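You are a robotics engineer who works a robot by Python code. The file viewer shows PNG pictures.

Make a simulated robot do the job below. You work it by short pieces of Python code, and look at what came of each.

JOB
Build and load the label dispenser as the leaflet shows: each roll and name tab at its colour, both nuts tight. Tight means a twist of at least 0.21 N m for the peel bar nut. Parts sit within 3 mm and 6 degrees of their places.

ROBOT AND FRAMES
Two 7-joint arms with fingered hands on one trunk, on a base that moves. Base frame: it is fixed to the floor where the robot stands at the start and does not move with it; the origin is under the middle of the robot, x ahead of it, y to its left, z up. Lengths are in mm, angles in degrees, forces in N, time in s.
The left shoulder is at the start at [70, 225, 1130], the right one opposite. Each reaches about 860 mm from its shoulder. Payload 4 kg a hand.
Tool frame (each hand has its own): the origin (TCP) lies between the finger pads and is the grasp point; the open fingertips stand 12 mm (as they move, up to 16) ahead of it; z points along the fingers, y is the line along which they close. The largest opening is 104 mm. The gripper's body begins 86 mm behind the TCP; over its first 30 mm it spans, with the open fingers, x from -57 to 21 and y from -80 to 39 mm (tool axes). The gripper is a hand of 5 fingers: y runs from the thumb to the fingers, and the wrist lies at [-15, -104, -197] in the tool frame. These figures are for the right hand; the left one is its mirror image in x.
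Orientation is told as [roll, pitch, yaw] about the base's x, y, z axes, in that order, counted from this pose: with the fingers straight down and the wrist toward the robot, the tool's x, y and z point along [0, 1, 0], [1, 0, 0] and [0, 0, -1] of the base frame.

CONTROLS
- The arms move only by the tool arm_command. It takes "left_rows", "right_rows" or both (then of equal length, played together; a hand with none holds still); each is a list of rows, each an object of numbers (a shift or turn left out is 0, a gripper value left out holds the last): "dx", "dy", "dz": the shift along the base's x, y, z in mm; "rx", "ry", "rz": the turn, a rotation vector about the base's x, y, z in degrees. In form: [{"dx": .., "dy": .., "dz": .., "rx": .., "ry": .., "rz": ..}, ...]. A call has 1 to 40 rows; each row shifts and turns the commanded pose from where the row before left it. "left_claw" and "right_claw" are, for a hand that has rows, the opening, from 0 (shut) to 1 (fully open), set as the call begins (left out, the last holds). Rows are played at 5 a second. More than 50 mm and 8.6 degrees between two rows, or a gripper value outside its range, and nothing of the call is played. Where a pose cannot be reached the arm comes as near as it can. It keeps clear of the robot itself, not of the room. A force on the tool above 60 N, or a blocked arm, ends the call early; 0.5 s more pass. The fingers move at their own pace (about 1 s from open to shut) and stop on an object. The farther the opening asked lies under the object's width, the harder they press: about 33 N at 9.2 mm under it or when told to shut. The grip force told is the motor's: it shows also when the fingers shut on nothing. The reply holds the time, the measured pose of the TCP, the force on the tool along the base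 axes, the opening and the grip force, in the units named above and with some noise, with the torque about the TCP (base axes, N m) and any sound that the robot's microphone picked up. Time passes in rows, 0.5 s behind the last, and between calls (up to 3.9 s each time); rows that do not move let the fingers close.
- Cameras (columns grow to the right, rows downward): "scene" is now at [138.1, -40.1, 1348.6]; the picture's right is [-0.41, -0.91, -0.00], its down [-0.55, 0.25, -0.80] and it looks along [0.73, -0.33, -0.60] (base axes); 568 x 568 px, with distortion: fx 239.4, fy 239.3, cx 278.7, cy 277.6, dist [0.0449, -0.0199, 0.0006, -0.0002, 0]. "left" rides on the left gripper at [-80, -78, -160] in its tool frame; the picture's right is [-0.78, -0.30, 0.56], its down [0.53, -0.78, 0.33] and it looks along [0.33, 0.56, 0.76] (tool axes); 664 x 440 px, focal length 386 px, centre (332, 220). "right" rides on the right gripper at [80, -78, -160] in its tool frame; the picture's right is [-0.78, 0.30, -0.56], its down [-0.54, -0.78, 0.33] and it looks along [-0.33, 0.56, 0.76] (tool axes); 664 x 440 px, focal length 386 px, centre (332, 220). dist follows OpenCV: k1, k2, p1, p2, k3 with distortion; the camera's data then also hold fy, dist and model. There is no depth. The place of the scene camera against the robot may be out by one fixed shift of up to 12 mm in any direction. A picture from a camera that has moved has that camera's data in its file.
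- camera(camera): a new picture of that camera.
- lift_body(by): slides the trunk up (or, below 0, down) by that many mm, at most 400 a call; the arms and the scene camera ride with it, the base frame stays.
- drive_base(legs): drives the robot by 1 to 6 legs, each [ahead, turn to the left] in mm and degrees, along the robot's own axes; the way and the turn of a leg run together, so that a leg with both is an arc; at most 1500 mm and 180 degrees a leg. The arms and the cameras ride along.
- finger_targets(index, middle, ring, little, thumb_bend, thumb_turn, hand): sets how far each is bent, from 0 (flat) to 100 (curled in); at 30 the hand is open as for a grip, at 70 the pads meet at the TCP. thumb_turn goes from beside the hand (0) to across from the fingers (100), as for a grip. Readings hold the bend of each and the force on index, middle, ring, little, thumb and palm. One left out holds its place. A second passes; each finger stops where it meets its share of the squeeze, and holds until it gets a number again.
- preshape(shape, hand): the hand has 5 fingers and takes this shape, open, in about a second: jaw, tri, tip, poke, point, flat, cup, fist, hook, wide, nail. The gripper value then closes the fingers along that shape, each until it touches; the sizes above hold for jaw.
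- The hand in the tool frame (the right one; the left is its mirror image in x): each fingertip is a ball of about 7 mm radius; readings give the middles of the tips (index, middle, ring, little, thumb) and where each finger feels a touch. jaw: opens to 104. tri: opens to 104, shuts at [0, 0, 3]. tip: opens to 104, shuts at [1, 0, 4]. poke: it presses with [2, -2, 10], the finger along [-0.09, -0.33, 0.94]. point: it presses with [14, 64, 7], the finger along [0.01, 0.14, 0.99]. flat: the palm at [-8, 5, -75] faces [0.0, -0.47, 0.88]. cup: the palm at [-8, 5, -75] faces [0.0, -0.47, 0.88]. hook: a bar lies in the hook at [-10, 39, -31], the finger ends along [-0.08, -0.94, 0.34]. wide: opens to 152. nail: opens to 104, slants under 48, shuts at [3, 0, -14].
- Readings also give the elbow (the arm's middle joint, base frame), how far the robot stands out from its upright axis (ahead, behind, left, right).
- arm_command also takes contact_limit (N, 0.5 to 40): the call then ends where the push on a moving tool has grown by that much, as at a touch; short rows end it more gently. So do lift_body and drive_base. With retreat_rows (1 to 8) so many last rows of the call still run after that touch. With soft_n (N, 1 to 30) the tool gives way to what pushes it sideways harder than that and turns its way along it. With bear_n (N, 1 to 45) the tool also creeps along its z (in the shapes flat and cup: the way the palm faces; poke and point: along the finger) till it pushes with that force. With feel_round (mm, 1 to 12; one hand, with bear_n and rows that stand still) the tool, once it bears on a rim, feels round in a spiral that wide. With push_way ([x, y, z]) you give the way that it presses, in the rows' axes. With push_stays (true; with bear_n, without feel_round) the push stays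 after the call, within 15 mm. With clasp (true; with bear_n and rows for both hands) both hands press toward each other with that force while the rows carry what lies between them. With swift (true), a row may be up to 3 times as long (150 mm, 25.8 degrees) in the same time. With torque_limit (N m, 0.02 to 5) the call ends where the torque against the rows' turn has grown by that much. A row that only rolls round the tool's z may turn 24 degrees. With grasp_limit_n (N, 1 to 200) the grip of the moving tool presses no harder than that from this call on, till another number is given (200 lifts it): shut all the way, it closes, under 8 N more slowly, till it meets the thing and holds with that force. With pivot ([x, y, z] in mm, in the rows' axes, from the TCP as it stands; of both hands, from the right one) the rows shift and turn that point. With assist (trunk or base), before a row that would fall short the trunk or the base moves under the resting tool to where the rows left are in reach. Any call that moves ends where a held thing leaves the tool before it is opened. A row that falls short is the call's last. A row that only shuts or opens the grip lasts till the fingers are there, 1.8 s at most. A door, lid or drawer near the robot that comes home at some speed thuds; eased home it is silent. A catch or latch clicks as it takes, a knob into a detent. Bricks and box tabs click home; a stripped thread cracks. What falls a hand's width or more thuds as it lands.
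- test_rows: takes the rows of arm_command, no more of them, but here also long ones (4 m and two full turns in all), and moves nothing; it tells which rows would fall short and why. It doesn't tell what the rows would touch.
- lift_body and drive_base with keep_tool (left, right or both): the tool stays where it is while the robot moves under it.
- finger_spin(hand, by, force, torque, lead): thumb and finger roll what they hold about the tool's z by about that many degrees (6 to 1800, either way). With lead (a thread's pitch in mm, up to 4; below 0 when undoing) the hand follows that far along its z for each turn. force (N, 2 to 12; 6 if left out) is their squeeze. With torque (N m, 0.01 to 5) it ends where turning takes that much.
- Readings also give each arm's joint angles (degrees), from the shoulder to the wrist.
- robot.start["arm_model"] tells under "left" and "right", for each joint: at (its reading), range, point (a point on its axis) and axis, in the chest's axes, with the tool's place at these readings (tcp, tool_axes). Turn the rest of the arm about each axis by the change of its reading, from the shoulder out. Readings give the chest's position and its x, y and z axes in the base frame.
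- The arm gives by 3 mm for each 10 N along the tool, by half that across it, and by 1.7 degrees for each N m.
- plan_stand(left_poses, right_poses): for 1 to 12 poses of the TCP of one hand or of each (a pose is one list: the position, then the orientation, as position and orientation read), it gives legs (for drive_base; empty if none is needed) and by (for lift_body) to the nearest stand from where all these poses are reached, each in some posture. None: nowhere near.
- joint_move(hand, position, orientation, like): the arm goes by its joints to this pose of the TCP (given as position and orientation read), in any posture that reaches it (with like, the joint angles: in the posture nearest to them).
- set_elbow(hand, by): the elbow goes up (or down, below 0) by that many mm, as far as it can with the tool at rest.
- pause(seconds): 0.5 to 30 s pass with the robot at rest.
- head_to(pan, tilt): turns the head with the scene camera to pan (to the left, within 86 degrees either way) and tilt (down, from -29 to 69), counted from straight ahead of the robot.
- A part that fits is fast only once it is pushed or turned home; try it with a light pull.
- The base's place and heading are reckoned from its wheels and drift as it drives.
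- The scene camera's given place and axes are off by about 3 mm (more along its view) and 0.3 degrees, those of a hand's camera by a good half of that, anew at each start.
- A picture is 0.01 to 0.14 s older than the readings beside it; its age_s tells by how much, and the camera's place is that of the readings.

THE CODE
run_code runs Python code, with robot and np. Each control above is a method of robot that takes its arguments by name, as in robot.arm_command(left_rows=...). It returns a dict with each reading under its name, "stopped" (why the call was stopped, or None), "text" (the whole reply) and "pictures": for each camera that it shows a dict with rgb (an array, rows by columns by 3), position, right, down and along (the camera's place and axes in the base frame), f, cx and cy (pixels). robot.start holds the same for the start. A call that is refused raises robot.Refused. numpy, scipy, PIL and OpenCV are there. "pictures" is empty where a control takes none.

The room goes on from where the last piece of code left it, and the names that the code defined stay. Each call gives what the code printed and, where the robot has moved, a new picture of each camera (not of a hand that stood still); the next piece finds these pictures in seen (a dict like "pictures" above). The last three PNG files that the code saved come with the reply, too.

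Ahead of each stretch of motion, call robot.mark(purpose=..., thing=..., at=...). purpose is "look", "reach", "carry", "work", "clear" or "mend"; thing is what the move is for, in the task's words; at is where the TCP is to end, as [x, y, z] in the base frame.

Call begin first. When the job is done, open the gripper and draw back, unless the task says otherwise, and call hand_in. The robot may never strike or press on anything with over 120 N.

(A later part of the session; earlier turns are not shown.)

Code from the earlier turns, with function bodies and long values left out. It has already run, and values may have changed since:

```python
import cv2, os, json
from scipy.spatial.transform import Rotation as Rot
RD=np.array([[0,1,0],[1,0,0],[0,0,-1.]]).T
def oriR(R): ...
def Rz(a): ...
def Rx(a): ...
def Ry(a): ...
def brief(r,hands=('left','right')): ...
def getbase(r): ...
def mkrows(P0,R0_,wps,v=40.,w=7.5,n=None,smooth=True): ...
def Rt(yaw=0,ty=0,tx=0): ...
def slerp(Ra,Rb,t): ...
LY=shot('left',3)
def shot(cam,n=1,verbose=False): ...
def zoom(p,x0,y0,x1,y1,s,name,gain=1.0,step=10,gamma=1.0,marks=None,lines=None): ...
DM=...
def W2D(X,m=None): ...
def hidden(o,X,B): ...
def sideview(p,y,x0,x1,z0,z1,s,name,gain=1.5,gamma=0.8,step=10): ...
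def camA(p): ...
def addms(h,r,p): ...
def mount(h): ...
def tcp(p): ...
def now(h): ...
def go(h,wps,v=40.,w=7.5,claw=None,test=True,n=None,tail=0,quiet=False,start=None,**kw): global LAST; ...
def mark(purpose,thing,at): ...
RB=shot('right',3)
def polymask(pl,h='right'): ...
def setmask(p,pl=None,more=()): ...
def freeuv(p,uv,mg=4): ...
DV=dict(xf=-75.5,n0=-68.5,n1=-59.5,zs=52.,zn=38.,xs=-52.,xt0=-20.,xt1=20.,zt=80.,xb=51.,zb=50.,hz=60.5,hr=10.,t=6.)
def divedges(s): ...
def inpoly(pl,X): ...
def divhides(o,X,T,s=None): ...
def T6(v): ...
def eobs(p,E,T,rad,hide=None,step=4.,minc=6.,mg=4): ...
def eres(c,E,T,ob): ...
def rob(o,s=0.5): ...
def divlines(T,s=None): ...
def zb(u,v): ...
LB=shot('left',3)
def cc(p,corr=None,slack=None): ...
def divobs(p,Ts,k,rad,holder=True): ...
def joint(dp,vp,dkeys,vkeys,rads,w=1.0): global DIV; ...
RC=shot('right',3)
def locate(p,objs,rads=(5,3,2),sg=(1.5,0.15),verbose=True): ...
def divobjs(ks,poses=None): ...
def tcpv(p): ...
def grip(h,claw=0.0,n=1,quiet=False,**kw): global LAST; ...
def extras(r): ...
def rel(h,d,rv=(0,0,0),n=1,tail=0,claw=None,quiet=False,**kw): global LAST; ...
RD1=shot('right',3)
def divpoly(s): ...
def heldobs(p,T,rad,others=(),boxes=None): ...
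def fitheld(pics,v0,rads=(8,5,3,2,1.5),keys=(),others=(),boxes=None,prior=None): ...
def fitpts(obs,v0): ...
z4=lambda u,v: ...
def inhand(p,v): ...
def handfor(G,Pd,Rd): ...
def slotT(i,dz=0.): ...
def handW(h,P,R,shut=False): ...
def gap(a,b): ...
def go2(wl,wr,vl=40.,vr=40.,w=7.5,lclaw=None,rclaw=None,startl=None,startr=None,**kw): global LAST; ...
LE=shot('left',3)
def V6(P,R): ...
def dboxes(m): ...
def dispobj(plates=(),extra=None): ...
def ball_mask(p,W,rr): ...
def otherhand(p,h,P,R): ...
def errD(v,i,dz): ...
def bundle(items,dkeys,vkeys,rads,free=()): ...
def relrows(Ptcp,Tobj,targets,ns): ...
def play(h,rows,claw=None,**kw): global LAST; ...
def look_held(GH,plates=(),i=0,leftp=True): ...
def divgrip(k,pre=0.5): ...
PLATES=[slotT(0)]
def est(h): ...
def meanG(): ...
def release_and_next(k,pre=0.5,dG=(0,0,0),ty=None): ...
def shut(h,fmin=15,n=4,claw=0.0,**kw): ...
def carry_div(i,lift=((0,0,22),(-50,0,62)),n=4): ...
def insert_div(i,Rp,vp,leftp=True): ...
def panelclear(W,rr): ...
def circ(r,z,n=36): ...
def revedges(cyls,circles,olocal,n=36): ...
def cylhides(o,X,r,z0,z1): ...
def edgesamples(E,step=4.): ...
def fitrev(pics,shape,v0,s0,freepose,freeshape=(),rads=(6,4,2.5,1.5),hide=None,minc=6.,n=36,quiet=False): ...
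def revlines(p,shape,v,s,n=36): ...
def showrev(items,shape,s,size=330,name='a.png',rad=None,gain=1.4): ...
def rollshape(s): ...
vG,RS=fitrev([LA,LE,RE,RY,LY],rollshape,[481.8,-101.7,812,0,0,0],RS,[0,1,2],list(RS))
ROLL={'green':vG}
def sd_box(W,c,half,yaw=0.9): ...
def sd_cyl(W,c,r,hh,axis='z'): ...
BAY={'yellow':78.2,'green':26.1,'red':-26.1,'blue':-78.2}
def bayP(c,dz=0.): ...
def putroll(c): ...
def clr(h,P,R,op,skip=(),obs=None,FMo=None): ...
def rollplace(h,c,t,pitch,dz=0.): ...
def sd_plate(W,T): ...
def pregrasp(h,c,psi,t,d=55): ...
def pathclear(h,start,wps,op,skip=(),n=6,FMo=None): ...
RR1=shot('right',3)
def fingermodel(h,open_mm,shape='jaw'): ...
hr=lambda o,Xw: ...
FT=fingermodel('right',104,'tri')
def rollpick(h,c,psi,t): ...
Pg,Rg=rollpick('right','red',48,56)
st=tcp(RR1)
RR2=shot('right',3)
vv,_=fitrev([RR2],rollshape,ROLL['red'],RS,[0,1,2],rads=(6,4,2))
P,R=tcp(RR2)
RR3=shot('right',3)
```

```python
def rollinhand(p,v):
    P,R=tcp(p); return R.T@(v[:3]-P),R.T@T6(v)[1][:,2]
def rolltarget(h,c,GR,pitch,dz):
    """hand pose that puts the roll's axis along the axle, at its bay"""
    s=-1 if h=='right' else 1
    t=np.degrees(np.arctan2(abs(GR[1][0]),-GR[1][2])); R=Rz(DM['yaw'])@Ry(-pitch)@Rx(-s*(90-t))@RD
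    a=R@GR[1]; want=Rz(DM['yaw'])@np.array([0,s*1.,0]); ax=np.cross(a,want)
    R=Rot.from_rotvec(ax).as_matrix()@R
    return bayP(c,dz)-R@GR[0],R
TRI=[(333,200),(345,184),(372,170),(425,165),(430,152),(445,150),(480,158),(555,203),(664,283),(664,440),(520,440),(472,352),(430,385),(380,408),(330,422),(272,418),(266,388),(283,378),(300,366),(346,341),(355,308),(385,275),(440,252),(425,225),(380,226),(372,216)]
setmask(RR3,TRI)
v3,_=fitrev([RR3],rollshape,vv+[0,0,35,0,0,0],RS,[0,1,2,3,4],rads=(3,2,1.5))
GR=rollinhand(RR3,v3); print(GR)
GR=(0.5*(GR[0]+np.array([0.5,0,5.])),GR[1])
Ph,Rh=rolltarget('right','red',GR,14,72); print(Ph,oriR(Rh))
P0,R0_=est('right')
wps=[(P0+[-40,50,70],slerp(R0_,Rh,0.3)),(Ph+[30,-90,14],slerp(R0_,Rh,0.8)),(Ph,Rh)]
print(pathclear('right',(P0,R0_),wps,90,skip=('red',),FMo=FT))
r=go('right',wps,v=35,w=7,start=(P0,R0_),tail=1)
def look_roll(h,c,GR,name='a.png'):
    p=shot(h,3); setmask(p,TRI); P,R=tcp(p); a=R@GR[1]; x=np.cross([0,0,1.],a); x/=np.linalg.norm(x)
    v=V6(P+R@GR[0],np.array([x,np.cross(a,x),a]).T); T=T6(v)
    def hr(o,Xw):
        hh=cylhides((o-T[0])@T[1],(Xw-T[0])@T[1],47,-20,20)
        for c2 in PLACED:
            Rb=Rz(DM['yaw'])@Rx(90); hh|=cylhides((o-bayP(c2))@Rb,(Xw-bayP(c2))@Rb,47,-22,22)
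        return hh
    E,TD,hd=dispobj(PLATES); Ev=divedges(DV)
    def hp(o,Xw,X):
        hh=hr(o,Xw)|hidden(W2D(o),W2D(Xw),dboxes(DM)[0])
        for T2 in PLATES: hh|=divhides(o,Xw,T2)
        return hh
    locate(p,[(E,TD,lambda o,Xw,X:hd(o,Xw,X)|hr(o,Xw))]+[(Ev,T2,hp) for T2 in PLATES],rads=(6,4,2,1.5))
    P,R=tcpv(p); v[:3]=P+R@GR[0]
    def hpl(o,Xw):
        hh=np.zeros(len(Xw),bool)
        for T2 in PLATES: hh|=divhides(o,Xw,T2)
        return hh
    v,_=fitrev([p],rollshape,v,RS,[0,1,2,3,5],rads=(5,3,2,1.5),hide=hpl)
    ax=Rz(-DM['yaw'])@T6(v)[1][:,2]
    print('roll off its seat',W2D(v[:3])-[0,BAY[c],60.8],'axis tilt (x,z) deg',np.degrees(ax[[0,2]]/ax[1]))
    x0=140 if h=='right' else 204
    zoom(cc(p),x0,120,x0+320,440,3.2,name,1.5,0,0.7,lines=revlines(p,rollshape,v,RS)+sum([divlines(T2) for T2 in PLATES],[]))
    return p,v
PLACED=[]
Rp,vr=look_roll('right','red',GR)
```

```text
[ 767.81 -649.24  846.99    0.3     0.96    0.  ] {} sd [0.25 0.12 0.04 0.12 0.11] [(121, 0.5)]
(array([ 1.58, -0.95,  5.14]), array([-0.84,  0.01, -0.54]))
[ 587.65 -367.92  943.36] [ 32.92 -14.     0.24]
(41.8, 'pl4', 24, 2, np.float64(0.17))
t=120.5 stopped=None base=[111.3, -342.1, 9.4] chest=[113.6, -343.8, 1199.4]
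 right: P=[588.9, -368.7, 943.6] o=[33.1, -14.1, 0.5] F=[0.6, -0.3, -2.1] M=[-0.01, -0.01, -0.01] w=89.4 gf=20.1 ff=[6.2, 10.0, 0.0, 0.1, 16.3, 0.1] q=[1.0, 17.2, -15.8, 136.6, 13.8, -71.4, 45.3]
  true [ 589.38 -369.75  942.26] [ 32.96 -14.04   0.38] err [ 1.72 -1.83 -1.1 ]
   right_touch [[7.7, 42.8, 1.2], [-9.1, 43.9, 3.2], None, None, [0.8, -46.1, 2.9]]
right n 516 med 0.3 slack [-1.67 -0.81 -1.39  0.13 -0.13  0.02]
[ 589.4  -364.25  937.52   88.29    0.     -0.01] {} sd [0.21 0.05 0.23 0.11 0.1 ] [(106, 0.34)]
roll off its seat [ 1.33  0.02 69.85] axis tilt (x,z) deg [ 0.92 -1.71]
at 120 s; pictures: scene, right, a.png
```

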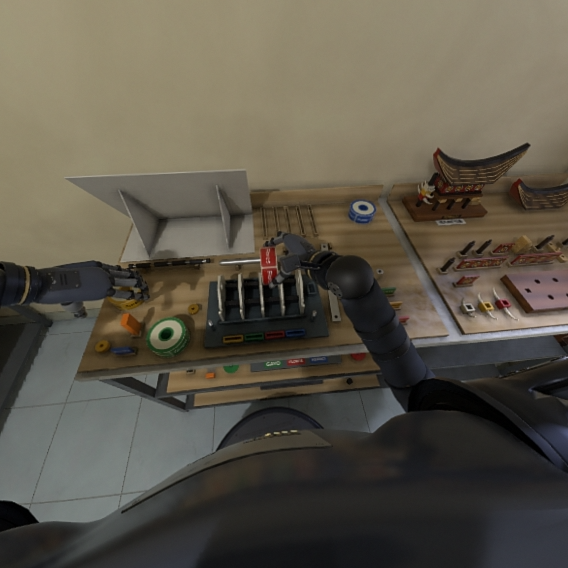

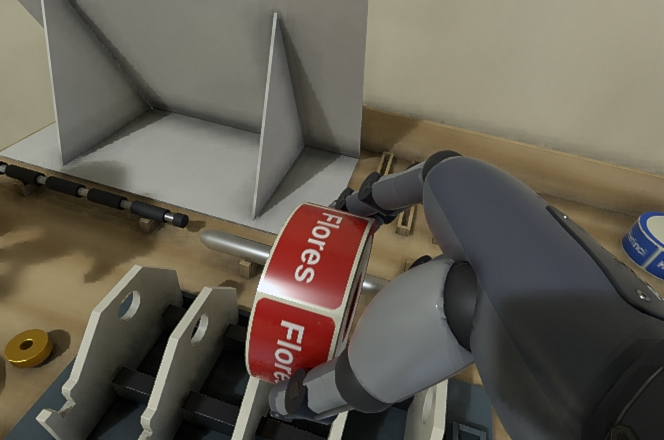

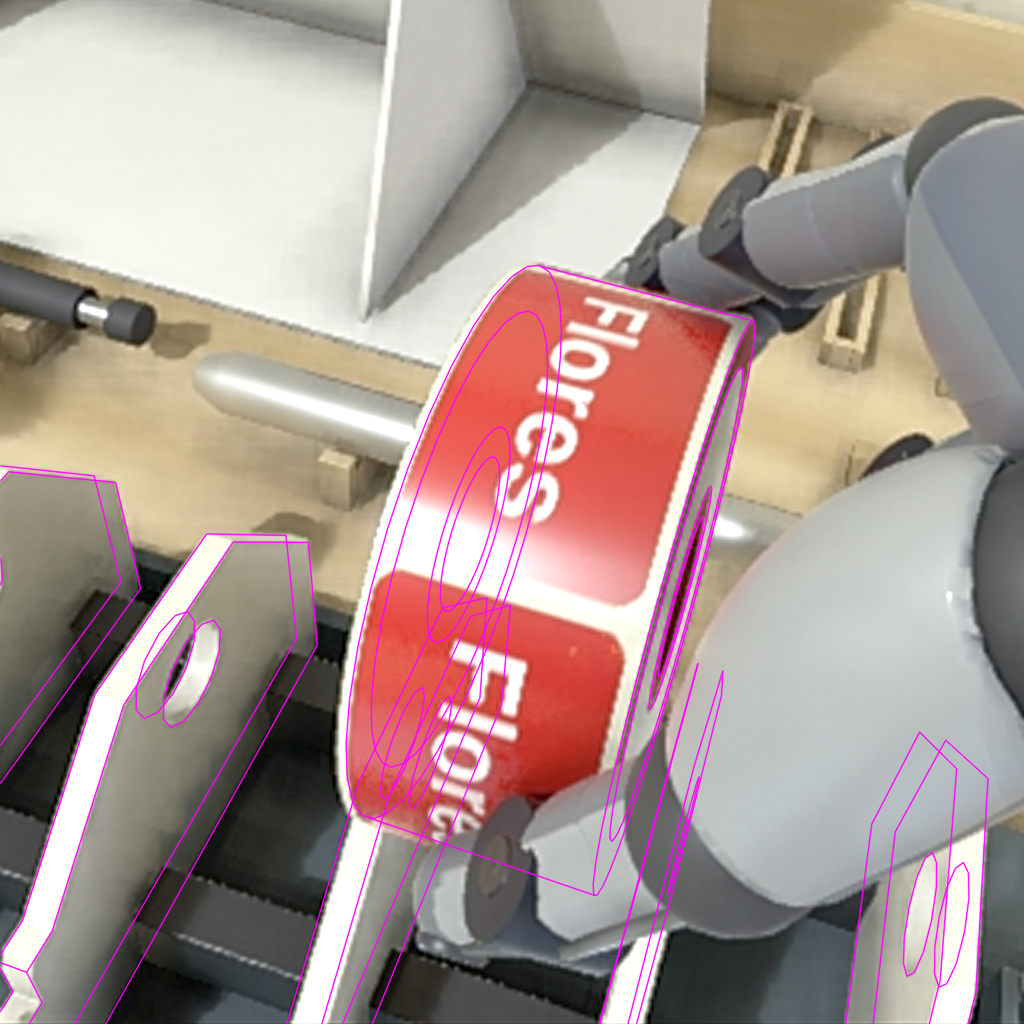

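```python
def lower_roll(h,c,p,v,dy=0.):
    off=W2D(v[:3])-[0,BAY[c]+dy,60.8]; d=Rz(DM['yaw'])@(-off)
    k=0.25; n1=max(1,int(off[2]*k/9))
    rows=[{'dx':float(d[0]/n1),'dy':float(d[1]/n1),'dz':float(d[2]*k/n1)}]*n1+[{'dz':float((d[2]*(1-k)-3)/8)}]*8
    return play(h,rows,contact_limit=4)
r=lower_roll('right','red',Rp,vr,-0.5)
Rp,vr=look_roll('right','red',GR)
```

```text
t=123.9 stopped=None base=[111.3, -342.1, 9.4] chest=[113.2, -343.5, 1199.5]
 right: P=[587.6, -368.2, 872.7] o=[33.1, -14.2, 0.5] F=[-0.7, -0.5, 1.7] M=[0.01, 0.02, 0.03] w=89.4 gf=19.5 ff=[6.8, 10.1, 0.0, 0.0, 16.3, 0.0] q=[-7.4, 17.6, -16.7, 128.8, 11.2, -55.8, 42.9]
   right_touch : [[8.4, 43.3, -0.8], [-8.4, 44.1, 2.8], None, None, [1.3, -45.1, 4.1]]
right n 508 med 0.33 slack [-0.9  -0.54 -1.42  0.05 -0.   -0.19]
[ 588.1  -362.15  865.67   92.25    0.      1.53] {} sd [0.25 0.03 0.25 0.08 0.09] [(143, 0.19)]
roll off its seat [ 0.07  2.14 -1.99] axis tilt (x,z) deg [-0.61  2.25]
at 124 s; pictures: scene, right, a.png
```

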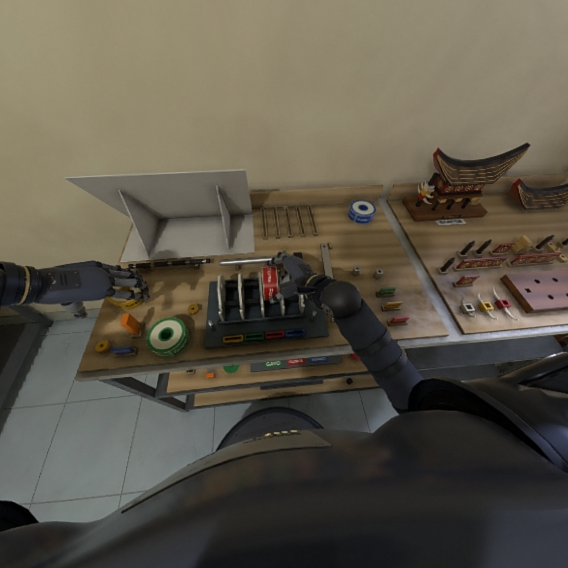

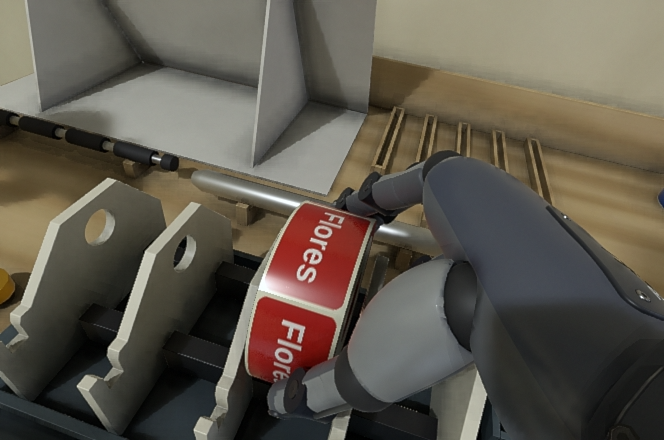

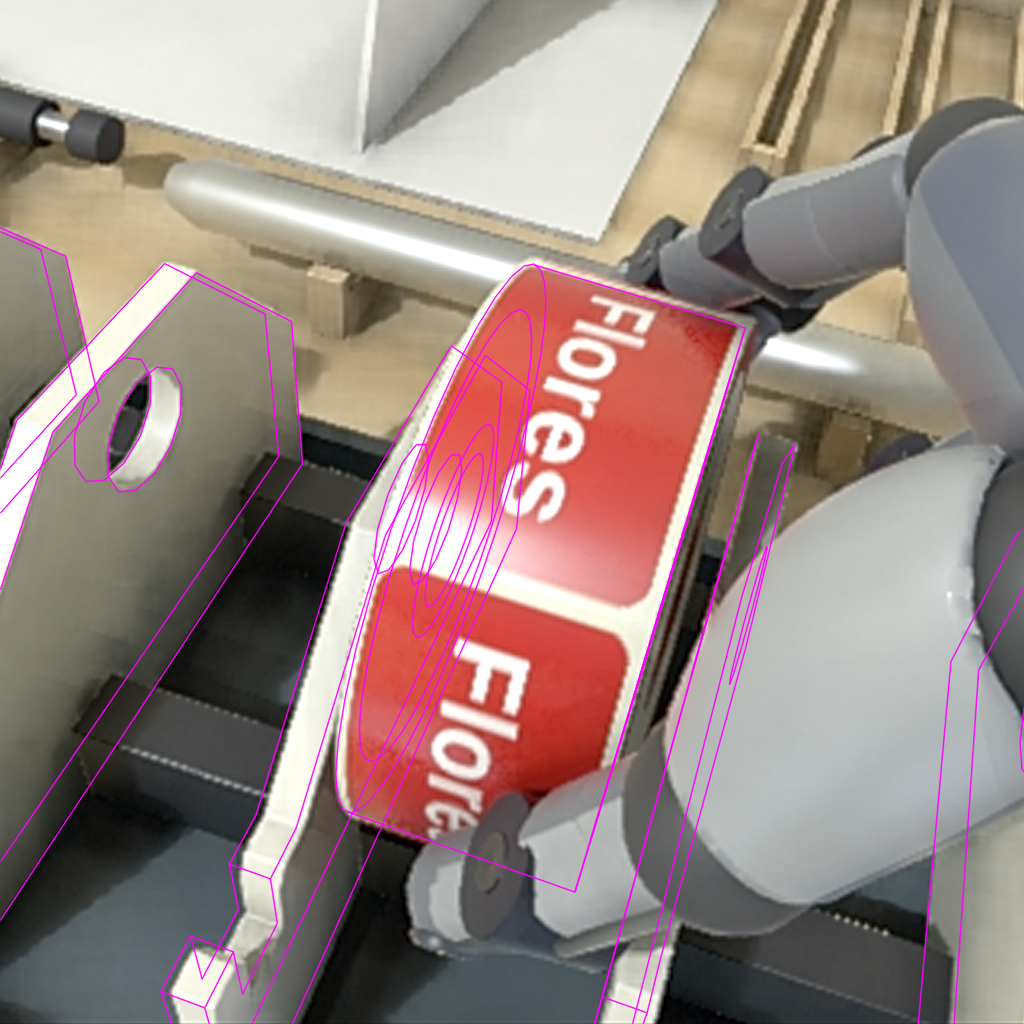

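```python
PLACED.append('red'); putroll('red')
P0,R0_=est('right'); P0=P0-[0,0,1.3]
ROLL['blue'][:3]=[913.5,-719,811]
print([(t,pitch,clr('right',*rollplace('right','blue',t,pitch),104,skip=('table',),FMo=FT)) for t in (46,50) for pitch in (5,12)])
Pb,Rb_=pregrasp('right','blue',48,48,45)
wps=[(P0-R0_[:,2]*62,R0_),((650,-500,945),slerp(R0_,Rb_,0.2)),(Pb+[-50,35,35],slerp(R0_,Rb_,0.88)),(Pb,Rb_)]
print(pathclear('right',(P0,R0_),wps,104,FMo=FT),pathclear('right',wps[0],wps[1:],104,FMo=FT))
mark('clear','red roll',wps[0][0])
r=grip('right',1.0,n=2)
mark('reach','blue roll',rollpick('right','blue',48,48)[0])
r=go('right',wps,v=[22,45,45,25],w=7.5,start=(P0,R0_),tail=1)
RB1=shot('right',3)
ROLL['blue'],_=fitrev([RB1],rollshape,ROLL['blue'],RS,[0,1,2],rads=(8,6,4,2))
showrev([(RB1,ROLL['blue'])],rollshape,RS,500)
```

```text
[(46, 5, (8.1, 'pl4', 15)), (46, 12, (8.1, 'pl4', 15)), (50, 5, (7.4, 'pl4', 15)), (50, 12, (7.4, 'pl4', 15))]
(3.5, 'pl4', 21, 0, np.float64(0.17)) (19.3, 'blue', 0, 2, np.float64(1.0))
t=125.6 stopped=None base=[111.3, -342.1, 9.4] chest=[113.2, -343.4, 1199.4]
 right: P=[587.5, -367.2, 870.0] o=[33.0, -14.1, 0.5] F=[-0.6, -1.0, -0.2] M=[0.0, 0.05, -0.03] w=101.4 gf=0.1 ff=[0.0, 0.1, 0.0, 0.0, 0.0, 0.0] q=[-7.4, 17.6, -16.7, 128.7, 11.1, -55.7, 42.8]
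  tips [[9.0, 57.8, 3.4], [-8.8, 58.9, 4.0], [-24.7, -6.7, -55.3], [-36.9, -7.4, -63.7], [-0.5, -60.1, 1.9]]
   left_mean force : [0.32, 0.05, -0.1]
   right_mean force : [0.28, -0.12, 0.81]
t=129.7 stopped=None base=[111.3, -342.1, 9.4] chest=[113.0, -343.6, 1199.4]
 right: P=[893.1, -701.0, 853.4] o=[-48.2, 0.0, 47.8] F=[1.3, -0.2, 0.1] M=[0.01, 0.01, -0.05] w=101.4 gf=0.0 ff=[0.0, 0.1, 0.0, 0.0, 0.0, 0.1] q=[39.1, 44.1, -35.1, 66.3, 34.9, -31.8, -39.4]
  true [ 890.83 -701.27  853.73] [-48.32  -0.2   47.77] err [-2.23 -0.67  0.08]
[ 909.98 -718.78  812.12    0.      0.      0.  ] {} sd [0.2  0.09 0.09] [(173, 0.2)]
at 130 s; pictures: scene, right, a.png
```

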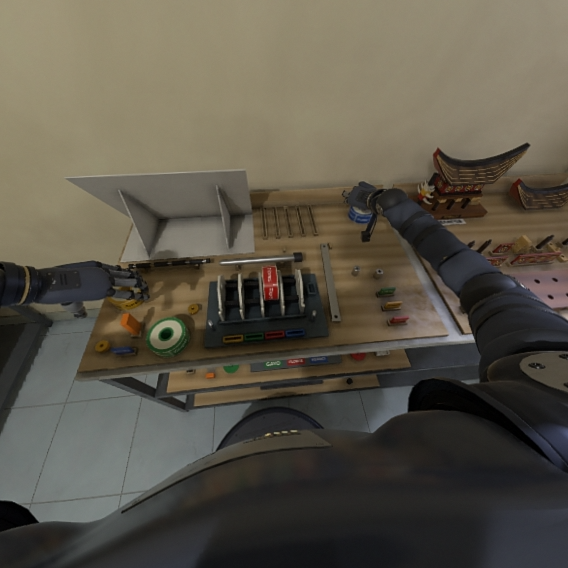

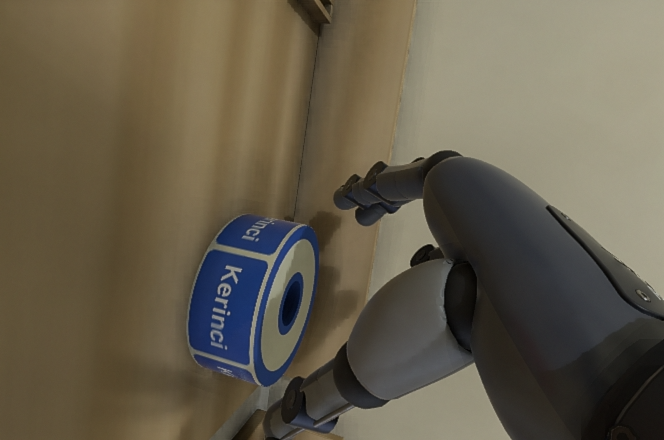

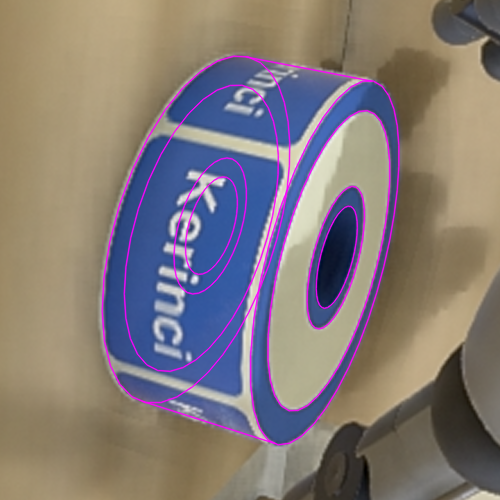

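```python
def pick_roll(h,c,psi,t,p,pitch,via,skip=()):
    FMo=fingermodel(h,104,'tri')
    Pg,Rg=rollpick(h,c,psi,t); st=tcp(p); lean=Rz(psi)@np.array([0,1. if h=='right' else -1.,0])
    w=[(Pg+lean*7+[0,0,16],Rg),(Pg,Rg)]
    print(pathclear(h,st,w,104,skip=('table',)+tuple(skip),FMo=FMo))
    mark('reach',c+' roll',Pg)
    r=go(h,w,v=[16,9],start=st)
    if max(r[h+'_finger forces'])>1.5: raise RuntimeError('touch before closing')
    r=shut(h,12,4,grasp_limit_n=20)
    if not 84<r[h+'_grip_width']<96: raise RuntimeError('width')
    GR=(Rg.T@(ROLL[c][:3]-Pg),Rg.T@np.array([0,0,1.]))
    Ph,Rh=rolltarget(h,c,GR,pitch,72); P0,R0_=est(h)
    wps=[(P0+[0,0,25],R0_)]+via(P0,R0_,Ph,Rh)+[(Ph,Rh)]
    print(pathclear(h,(P0,R0_),wps,90,skip=(c,'table'),FMo=FMo))
    mark('carry',c+' roll',rolltarget(h,c,GR,pitch,0)[0])
    r=go(h,wps,v=[14]+[40]*(len(wps)-1),w=7,start=(P0,R0_),tail=1)
    return GR
GR=pick_roll('right','blue',48,48,RB1,10,lambda P0,R0_,Ph,Rh:[(P0+[-90,70,100],slerp(R0_,Rh,0.3)),(Ph+[55,-85,10],slerp(R0_,Rh,0.8))],skip=('blue',))
Rp,vr=look_roll('right','blue',GR)
```

```text
(26.3, 'sp', 37, 1, np.float64(1.0))
t=130.9 stopped=None base=[111.3, -342.1, 9.4] chest=[113.6, -343.5, 1199.4]
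 right: P=[907.9, -714.3, 813.6] o=[-48.3, 0.0, 48.1] F=[0.3, -0.5, -1.1] M=[0.0, 0.05, -0.01] w=101.4 gf=0.1 ff=[0.0, 0.0, 0.1, 0.0, 0.1, 0.0] q=[42.4, 40.8, -39.3, 53.2, 43.3, -23.2, -48.9]
  true [ 908.46 -715.04  813.94] [-48.35  -0.14  48.3 ] err [ 2.2   0.4  -1.68]
t=132.6 stopped=None base=[111.3, -342.1, 9.4] chest=[113.3, -343.5, 1199.4]
 right: P=[908.0, -713.6, 815.6] o=[-48.3, -0.1, 48.1] F=[-0.3, 1.0, 0.3] M=[0.05, -0.01, -0.06] w=83.2 gf=20.3 ff=[11.2, 9.3, 0.1, 0.1, 20.4, 0.0] q=[42.4, 40.8, -39.3, 53.3, 43.2, -23.3, -48.8]
  tips [[8.7, 48.5, 3.7], [-8.6, 48.2, 4.0], [-23.9, -7.5, -62.4], [-36.6, -8.1, -68.2], [0.5, -48.8, 2.7]]
   left_mean force : [-0.03, 0.17, 0.06]
   right_mean force : [0.05, -0.1, -0.06]
   right_touch : [[8.5, 44.9, 4.6], [-8.9, 45.1, 4.2], None, None, [0.3, -43.4, 1.8]]
Traceback (most recent call last):
  File "code85", line 19, in <module>
    GR=pick_roll('right','blue',48,48,RB1,10,lambda P0,R0_,Ph,Rh:[(P0+[-90,70,100],slerp(R0_,Rh,0.3)),(Ph+[55,-85,10],slerp(R0_,Rh,0.8))],skip=('blue',))
  File "code85", line 11, in pick_roll
    if not 84<r[h+'_grip_width']<96: raise RuntimeError('width')
                                     ^^^^^^^^^^^^^^^^^^^^^^^^^^^
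RuntimeError: width
at 133 s; pictures: scene, right
```

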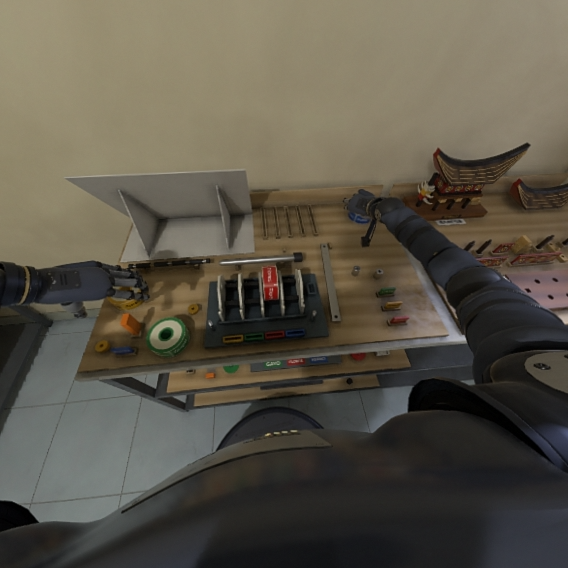

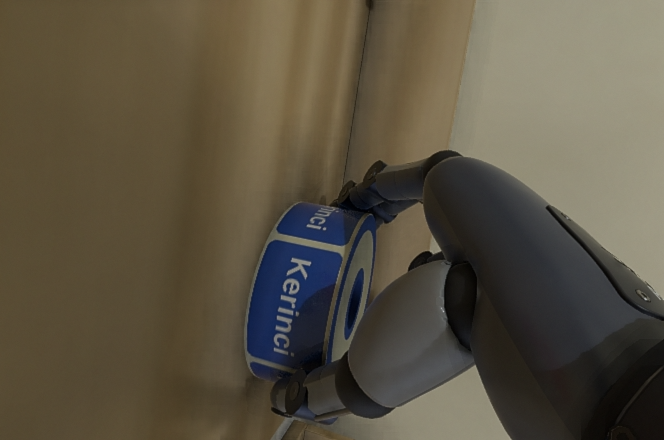

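```python
def carry_roll(h,c,psi,t,pitch,via):
    FMo=fingermodel(h,92,'tri'); Pg,Rg=rollpick(h,c,psi,t)
    GR=(Rg.T@(ROLL[c][:3]-Pg),Rg.T@np.array([0,0,1.]))
    Ph,Rh=rolltarget(h,c,GR,pitch,72); P0,R0_=est(h)
    wps=[(P0+[0,0,25],R0_)]+via(P0,R0_,Ph,Rh)+[(Ph,Rh)]
    pc=pathclear(h,(P0,R0_),wps,90,skip=(c,'table'),FMo=FMo); print(pc)
    if pc[0]<4: raise RuntimeError('path')
    mark('carry',c+' roll',rolltarget(h,c,GR,pitch,0)[0])
    r=go(h,wps,v=[14]+[40]*(len(wps)-1),w=7,start=(P0,R0_),tail=1)
    return GR
GR=carry_roll('right','blue',48,48,10,lambda P0,R0_,Ph,Rh:[(P0+[-90,70,100],slerp(R0_,Rh,0.3)),(Ph+[55,-85,10],slerp(R0_,Rh,0.8))])
Rp,vr=look_roll('right','blue',GR)
```

```text
(28.8, 'sp', 37, 0, np.float64(0.17))
t=136.7 stopped=None base=[111.3, -342.1, 9.4] chest=[113.8, -343.9, 1199.4]
 right: P=[589.5, -419.2, 945.5] o=[42.2, -9.9, 1.2] F=[-0.7, 0.3, -2.1] M=[0.0, -0.01, 0.02] w=83.1 gf=19.8 ff=[10.6, 9.4, 0.0, 0.0, 20.4, 0.0] q=[-3.9, 35.2, -6.9, 134.8, 36.5, -57.1, 52.0]
  true [ 588.4  -420.71  945.  ] [42.19 -9.97  1.04] err [ 0.31 -0.81  0.41]
   right_touch [[8.5, 44.7, 5.3], [-8.7, 45.5, 4.4], None, None, [0.7, -44.6, 2.7]]
right n 439 med 0.24 slack [-1.61 -1.01  0.63  0.19 -0.02 -0.05]
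[ 589.93 -415.3   940.42   88.82    0.      0.89] {} sd [0.21 0.08 0.25 0.11 0.1 ] [(103, 0.15)]
roll off its seat [ 1.05  1.07 72.76] axis tilt (x,z) deg [ 0.02 -1.18]
at 137 s; pictures: scene, right, a.png
```

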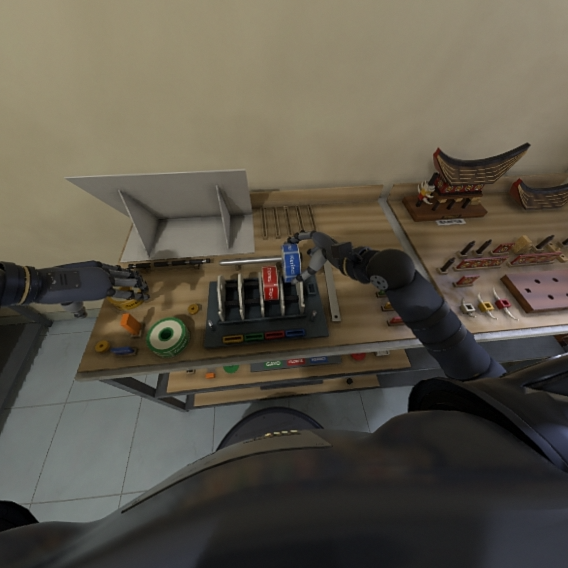

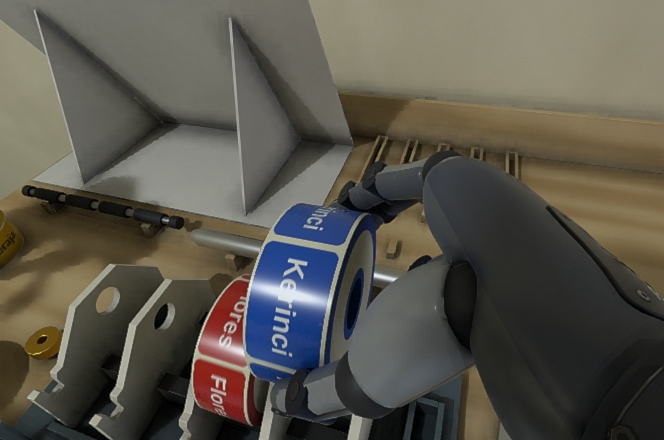

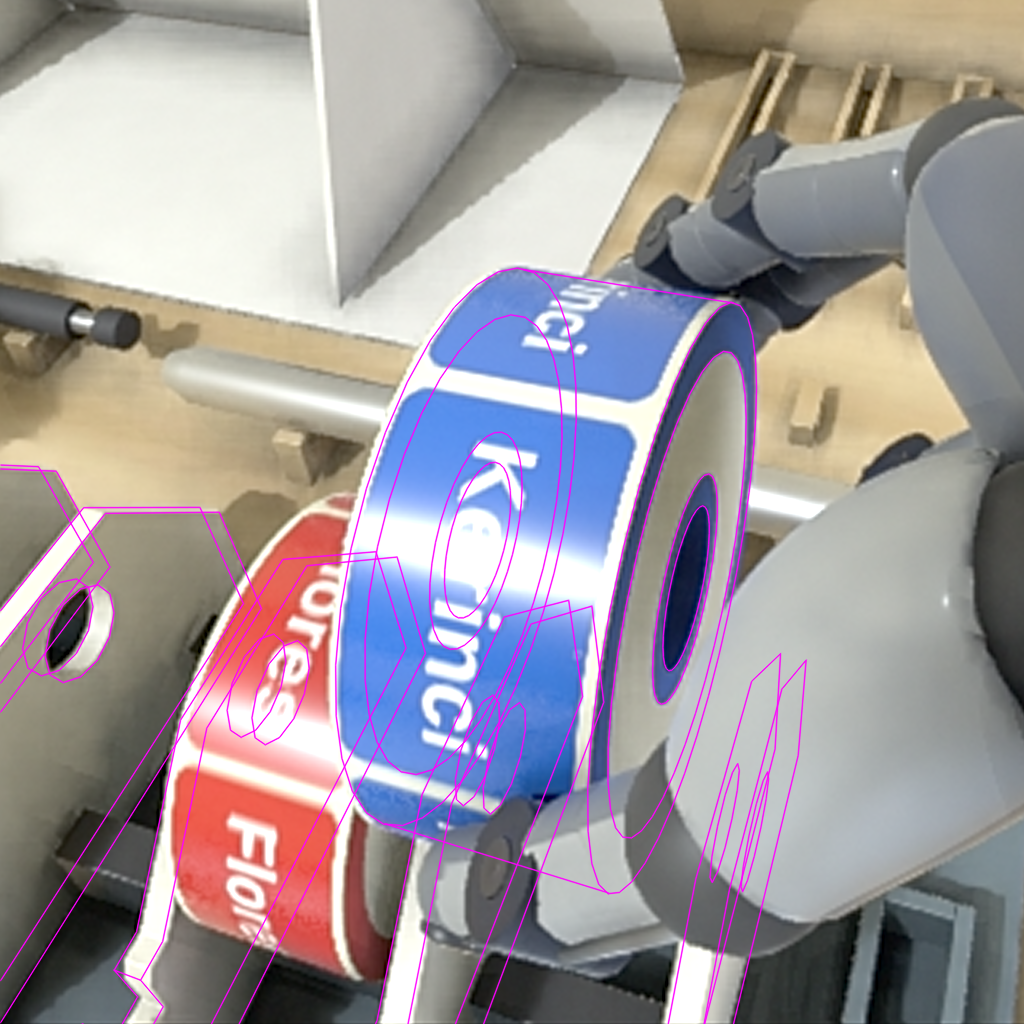

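```python
r=lower_roll('right','blue',Rp,vr,0)
Rp,vr=look_roll('right','blue',GR)
def seatedfit(pics,c,hide=None,rads=(4,3,2,1.5)):
    v=np.r_[bayP(c),90,0,DM['yaw']]
    def hp(o,Xw):
        hh=hidden(W2D(o),W2D(Xw),dboxes(DM)[0])
        for T2 in PLATES: hh|=divhides(o,Xw,T2)
        for c2 in PLACED:
            if c2!=c: Rb=Rz(DM['yaw'])@Rx(90); hh|=cylhides((o-bayP(c2))@Rb,(Xw-bayP(c2))@Rb,46,-20,20)
        return hh|hide(o,Xw) if hide else hh
    v,_=fitrev(pics,rollshape,v,RS,[1],rads=rads,hide=hp,quiet=True); d=W2D(v[:3])[1]-BAY[c]; print(c,'y off',round(d,2)); return v
PLACED.append('blue')
_=seatedfit([Rp],'red'); _=seatedfit([Rp],'blue')
```

```text
t=140.2 stopped=None base=[111.3, -342.1, 9.4] chest=[113.2, -343.5, 1199.5]
 right: P=[588.2, -421.5, 872.3] o=[42.2, -10.0, 1.2] F=[1.4, -0.8, 1.3] M=[0.04, 0.05, 0.01] w=83.1 gf=19.8 ff=[11.1, 9.8, 0.1, 0.0, 20.0, 0.0] q=[-10.9, 33.4, -9.7, 126.3, 34.5, -43.7, 45.1]
   right_touch : [[7.8, 44.3, 5.5], [-8.8, 45.3, 4.3], None, None, [0.0, -43.6, 2.5]]
right n 463 med 0.44 slack [-3.1  -1.9  -1.95  0.03  0.34 -0.05]
[ 585.78 -417.98  870.11   90.12    0.      1.11] {} sd [0.14 0.08 0.18 0.12 0.1 ] [(86, 0.2)]
roll off its seat [-3.15 -1.54  2.45] axis tilt (x,z) deg [-0.2   0.12]
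red y off 0.58
blue y off -0.94
at 140 s; pictures: scene, right, a.png
```

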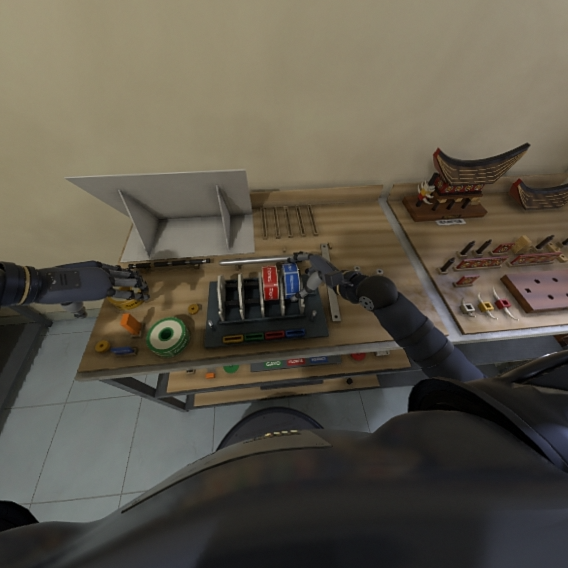

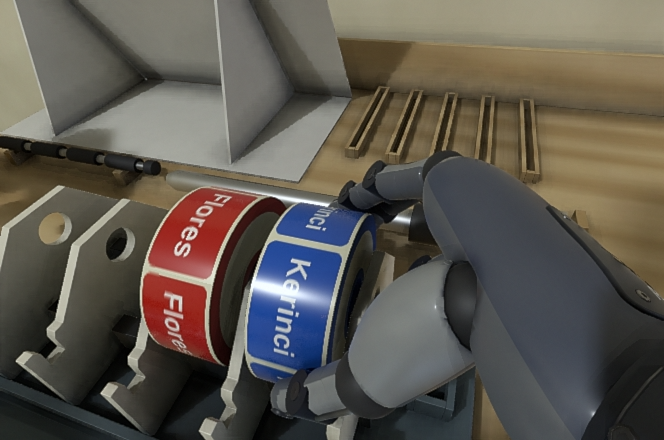

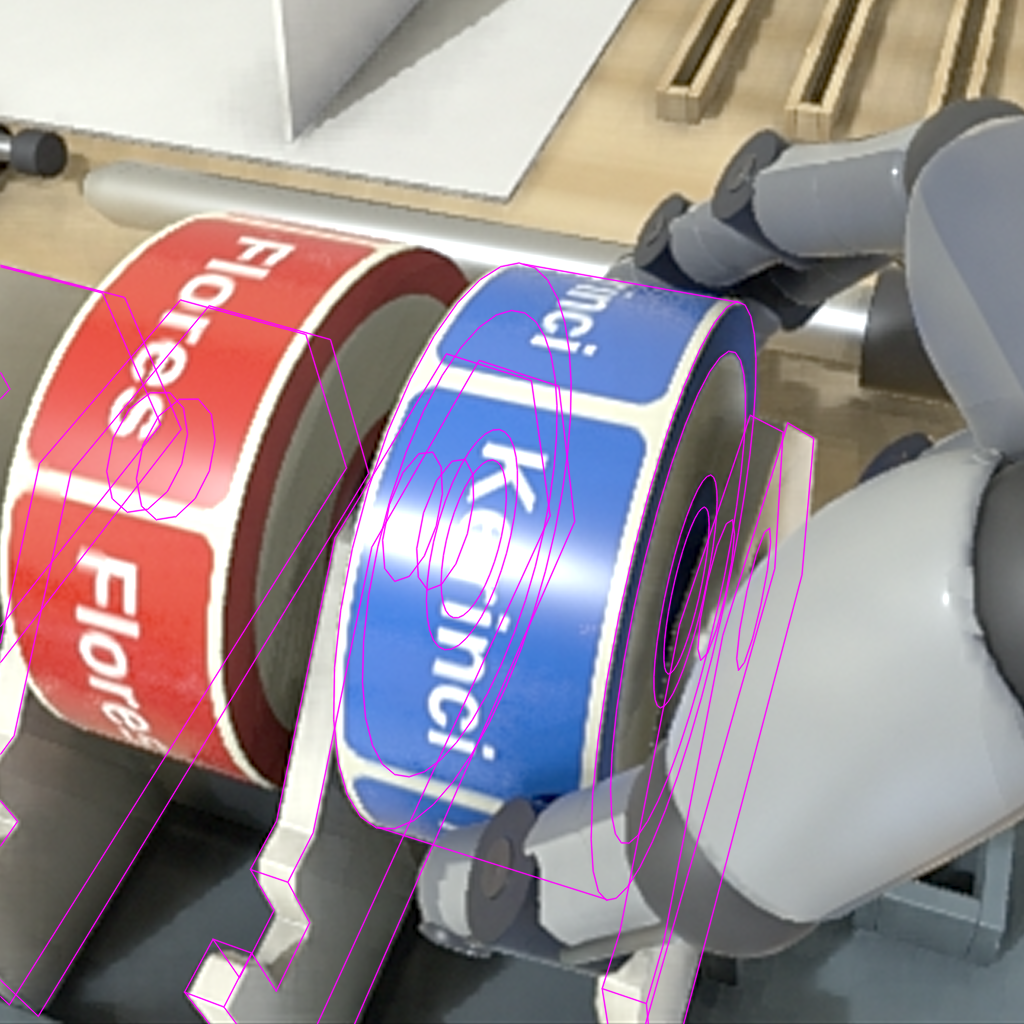

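```python
putroll('blue')
P0,R0_=est('right'); P0=P0-[0,0,1.2]
Pw,Rw=np.array([665,-540,905.]),Rt(20)
wps=[(P0-R0_[:,2]*62,R0_),(Pw,Rw)]
print(pathclear('right',wps[0],wps[1:],104,FMo=FT))
mark('clear','blue roll',Pw)
r=grip('right',1.0,n=2,quiet=True)
r=go('right',wps,v=[22,30],start=(P0,R0_))
mark('reach','green roll',rollpick('left','green',-58,56)[0])
LG0=shot('left',3)
r=robot.lift_body(by=80); LAST=r; brief(r); BASE=getbase(r)
RW=shot('right',3); LW=shot('left',3)
```

```text
(39.8, 'pl4', 24, 0, np.float64(0.17))
t=148.3 stopped=None base=[111.3, -342.1, 9.4] chest=[113.4, -343.4, 1199.4]
 right: P=[665.1, -540.1, 904.2] o=[0.0, 0.3, 20.1] F=[0.9, -0.2, 0.1] M=[0.01, -0.01, 0.0] w=96.2 gf=0.0 ff=[0.0, 0.1, 0.0, 0.0, 0.0, 0.0] q=[23.3, 52.3, -24.0, 116.8, 44.2, -74.9, 26.1]
  true [ 664.37 -539.71  905.07] [-0.    0.02 19.98] err [-0.63  0.29  0.07]
t=150.5 stopped=None base=[111.3, -342.1, 9.4] chest=[113.6, -344.5, 1279.3]
 left: P=[510.7, -34.8, 1022.5] o=[14.9, 0.2, -71.0] F=[-0.4, -0.2, -0.4] M=[-0.02, 0.0, 0.02] w=103.7 gf=0.1 ff=[0.1, 0.0, 0.0, 0.0, 0.1, 0.0] q=[82.5, 78.0, -93.9, 122.7, 96.8, -44.0, -46.5]
 right: P=[664.9, -540.1, 982.6] o=[0.2, 0.1, 20.0] F=[-0.7, -1.1, 0.8] M=[0.0, -0.03, -0.01] w=96.2 gf=0.0 ff=[0.0, 0.0, 0.0, 0.0, 0.0, 0.1] q=[22.9, 52.2, -23.8, 116.9, 44.0, -74.9, 26.1]
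at 152 s; pictures: scene, right, left
```

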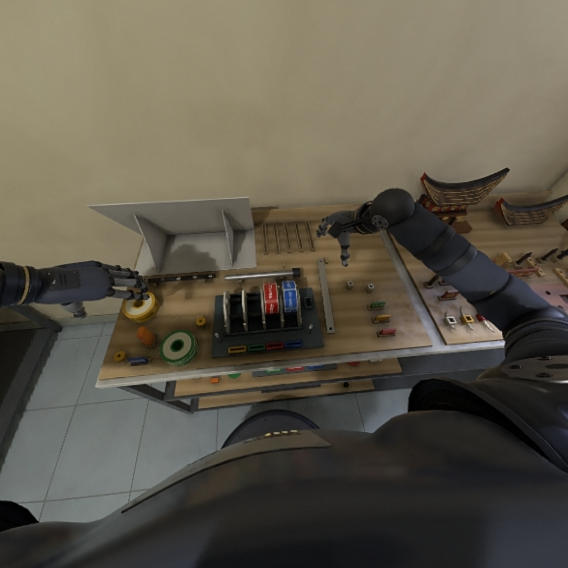

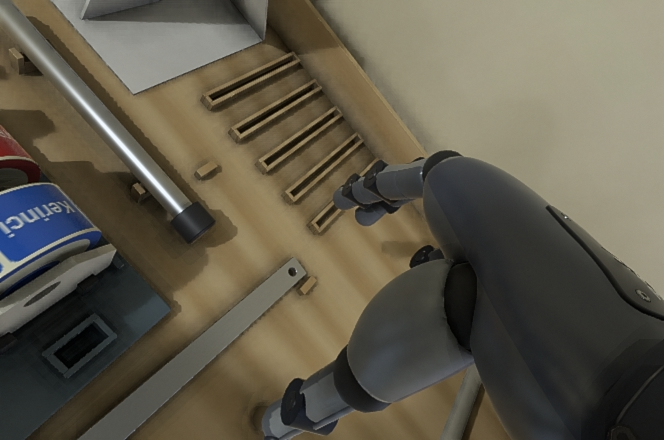

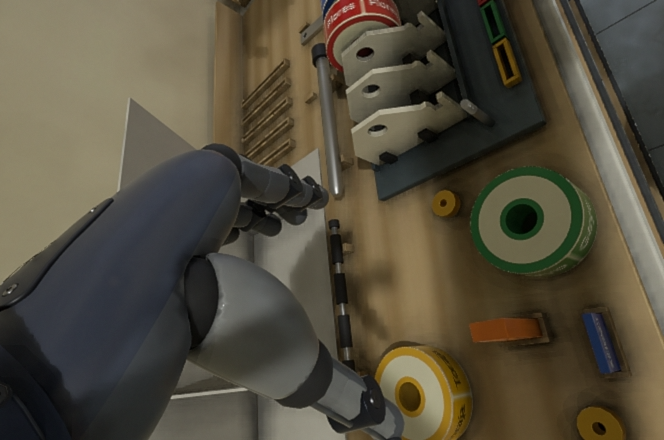

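```python
def g(p): return cv2.cvtColor(np.asarray(p['rgb'],np.float32),cv2.COLOR_RGB2GRAY)
for nm,(x0,x1,y0,y1) in {'base corner':(440,520,10,110),'green':(415,575,130,275),'base back':(325,385,150,195)}.items():
    a,b=g(LE)[y0:y1,x0:x1].copy(),g(LG0)[y0:y1,x0:x1].copy(); print(nm,cv2.phaseCorrelate(a,b,cv2.createHanningWindow(a.shape[::-1],cv2.CV_32F)))
FTL=fingermodel('left',104,'tri')
for psi in (-45,-58,-70):
    Pl,Rl=pregrasp('left','green',psi,56,50); sl=est('left'); wl=[(Pl+[10,10,50],slerp(sl[1],Rl,0.7)),(Pl,Rl)]
    Pg,Rg=rollpick('left','green',psi,56)
    print(psi,pathclear('left',sl,wl+[(Pg,Rg)],104,skip=('table','green'),FMo=FTL),robot.test_rows(left_rows=mkrows(*sl,wl+[(Pg,Rg)]))['text'][:200])
```

```text
base corner ((-0.05378338136008409, 0.15424711018898307), 0.9693393940925599)
green ((-0.030357404289887313, 0.2828632323733018), 0.9612881388664246)
base back ((0.16592776728383285, 0.3554044467458297), 0.8545558985957393)
-45 (16.3, 'nutB', 6, 2, np.float64(1.0)) every row is in reach
left fingertips at the last pose, as now bent (base frame): [[519.0, -147.0, 809.0], [527.0, -141.0, 822.0], [532.0, -137.0, 838.0], [524.0, -140.0, 861.0], [438.0, -63.0, 814.0]
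-58 (19.1, 'base', 3, 2, np.float64(1.0)) every row is in reach
left fingertips at the last pose, as now bent (base frame): [[508.0, -155.0, 809.0], [517.0, -150.0, 822.0], [523.0, -148.0, 838.0], [515.0, -149.0, 861.0], [448.0, -54.0, 814.0]
-70 (17.1, 'base', 1, 2, np.float64(1.0)) every row is in reach
left fingertips at the last pose, as now bent (base frame): [[496.0, -159.0, 809.0], [506.0, -156.0, 822.0], [512.0, -155.0, 839.0], [504.0, -154.0, 862.0], [458.0, -48.0, 814.0]
at 155 s; pictures: scene
```

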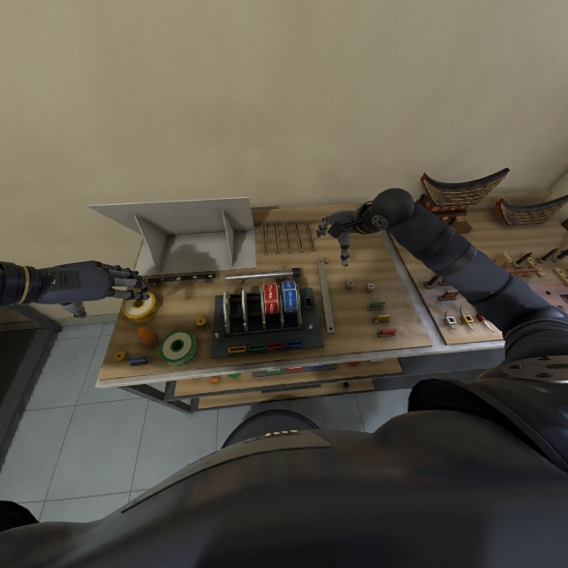

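```python
Pl,Rl=pregrasp('left','green',-55,56,50); sl=est('left'); wl=[(Pl+[10,10,50],slerp(sl[1],Rl,0.7)),(Pl,Rl)]
mark('reach','green roll',rollpick('left','green',-55,56)[0])
r=go('left',wl,v=[40,25],start=sl)
r=robot.preshape(shape='tri',hand='left'); LAST=r; brief(r); print(r['left_fingertips'],r['left_bend'],r['right_fingertips'],r['right_bend'],r['left_elbow'])
LG1=shot('left',3)
vg_,_=fitrev([LG1],rollshape,ROLL['green'],RS,[0,1,2],rads=(8,6,4,2))
showrev([(LG1,vg_)],rollshape,RS,500)
```

```text
t=159.3 stopped=None base=[111.3, -342.1, 9.4] chest=[112.8, -343.9, 1278.1]
 left: P=[457.8, -118.5, 858.1] o=[56.0, 0.1, -55.0] F=[0.0, 0.1, -0.1] M=[-0.02, 0.01, 0.0] w=103.7 gf=0.0 ff=[0.0, 0.1, 0.1, 0.0, 0.1, 0.0] q=[24.3, 54.8, -92.4, 127.1, -44.8, -63.4, 28.5]
  true [ 457.49 -119.91  857.32] [ 56.11   0.04 -54.95] err [-0.63 -0.59 -1.74]
t=160.5 stopped=None base=[111.3, -342.1, 9.4] chest=[112.7, -344.0, 1278.1]
 left: P=[457.9, -118.5, 858.5] o=[56.0, 0.1, -55.0] F=[0.6, -0.4, 0.5] M=[-0.03, -0.01, 0.0] w=102.0 gf=0.2 ff=[0.0, 0.1, 0.0, 0.1, 0.0, 0.0] q=[24.3, 54.8, -92.4, 127.1, -44.8, -63.3, 28.5]
 right: P=[663.7, -539.6, 984.7] o=[0.2, 0.0, 20.0] F=[0.3, -0.1, -0.3] M=[0.0, 0.02, -0.03] w=96.2 gf=0.0 ff=[0.0, 0.1, 0.1, 0.1, 0.0, 0.0] q=[23.2, 52.3, -23.7, 117.1, 44.2, -75.2, 26.2]
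[[-7.9, 57.7, 3.3], [9.0, 59.1, 4.2], [25.3, -7.3, -51.7], [37.3, -9.4, -55.9], [-0.4, -58.9, 2.4]] [31.0, 30.0, 93.0, 92.0, 30.0, 97.0] [[9.1, 57.9, 2.7], [-9.2, 58.2, 4.1], [-25.1, -6.5, -56.0], [-37.5, -8.8, -62.5], [0.7, -58.6, 1.9]] [32.0, 30.0, 95.0, 96.0, 33.0, 97.0] [189.5, 154.9, 1088.6]
[ 483.14 -103.41  810.69    0.      0.      0.  ] {} sd [0.21 0.07 0.07] [(161, 0.18)]
at 161 s; pictures: scene, left, a.png
```

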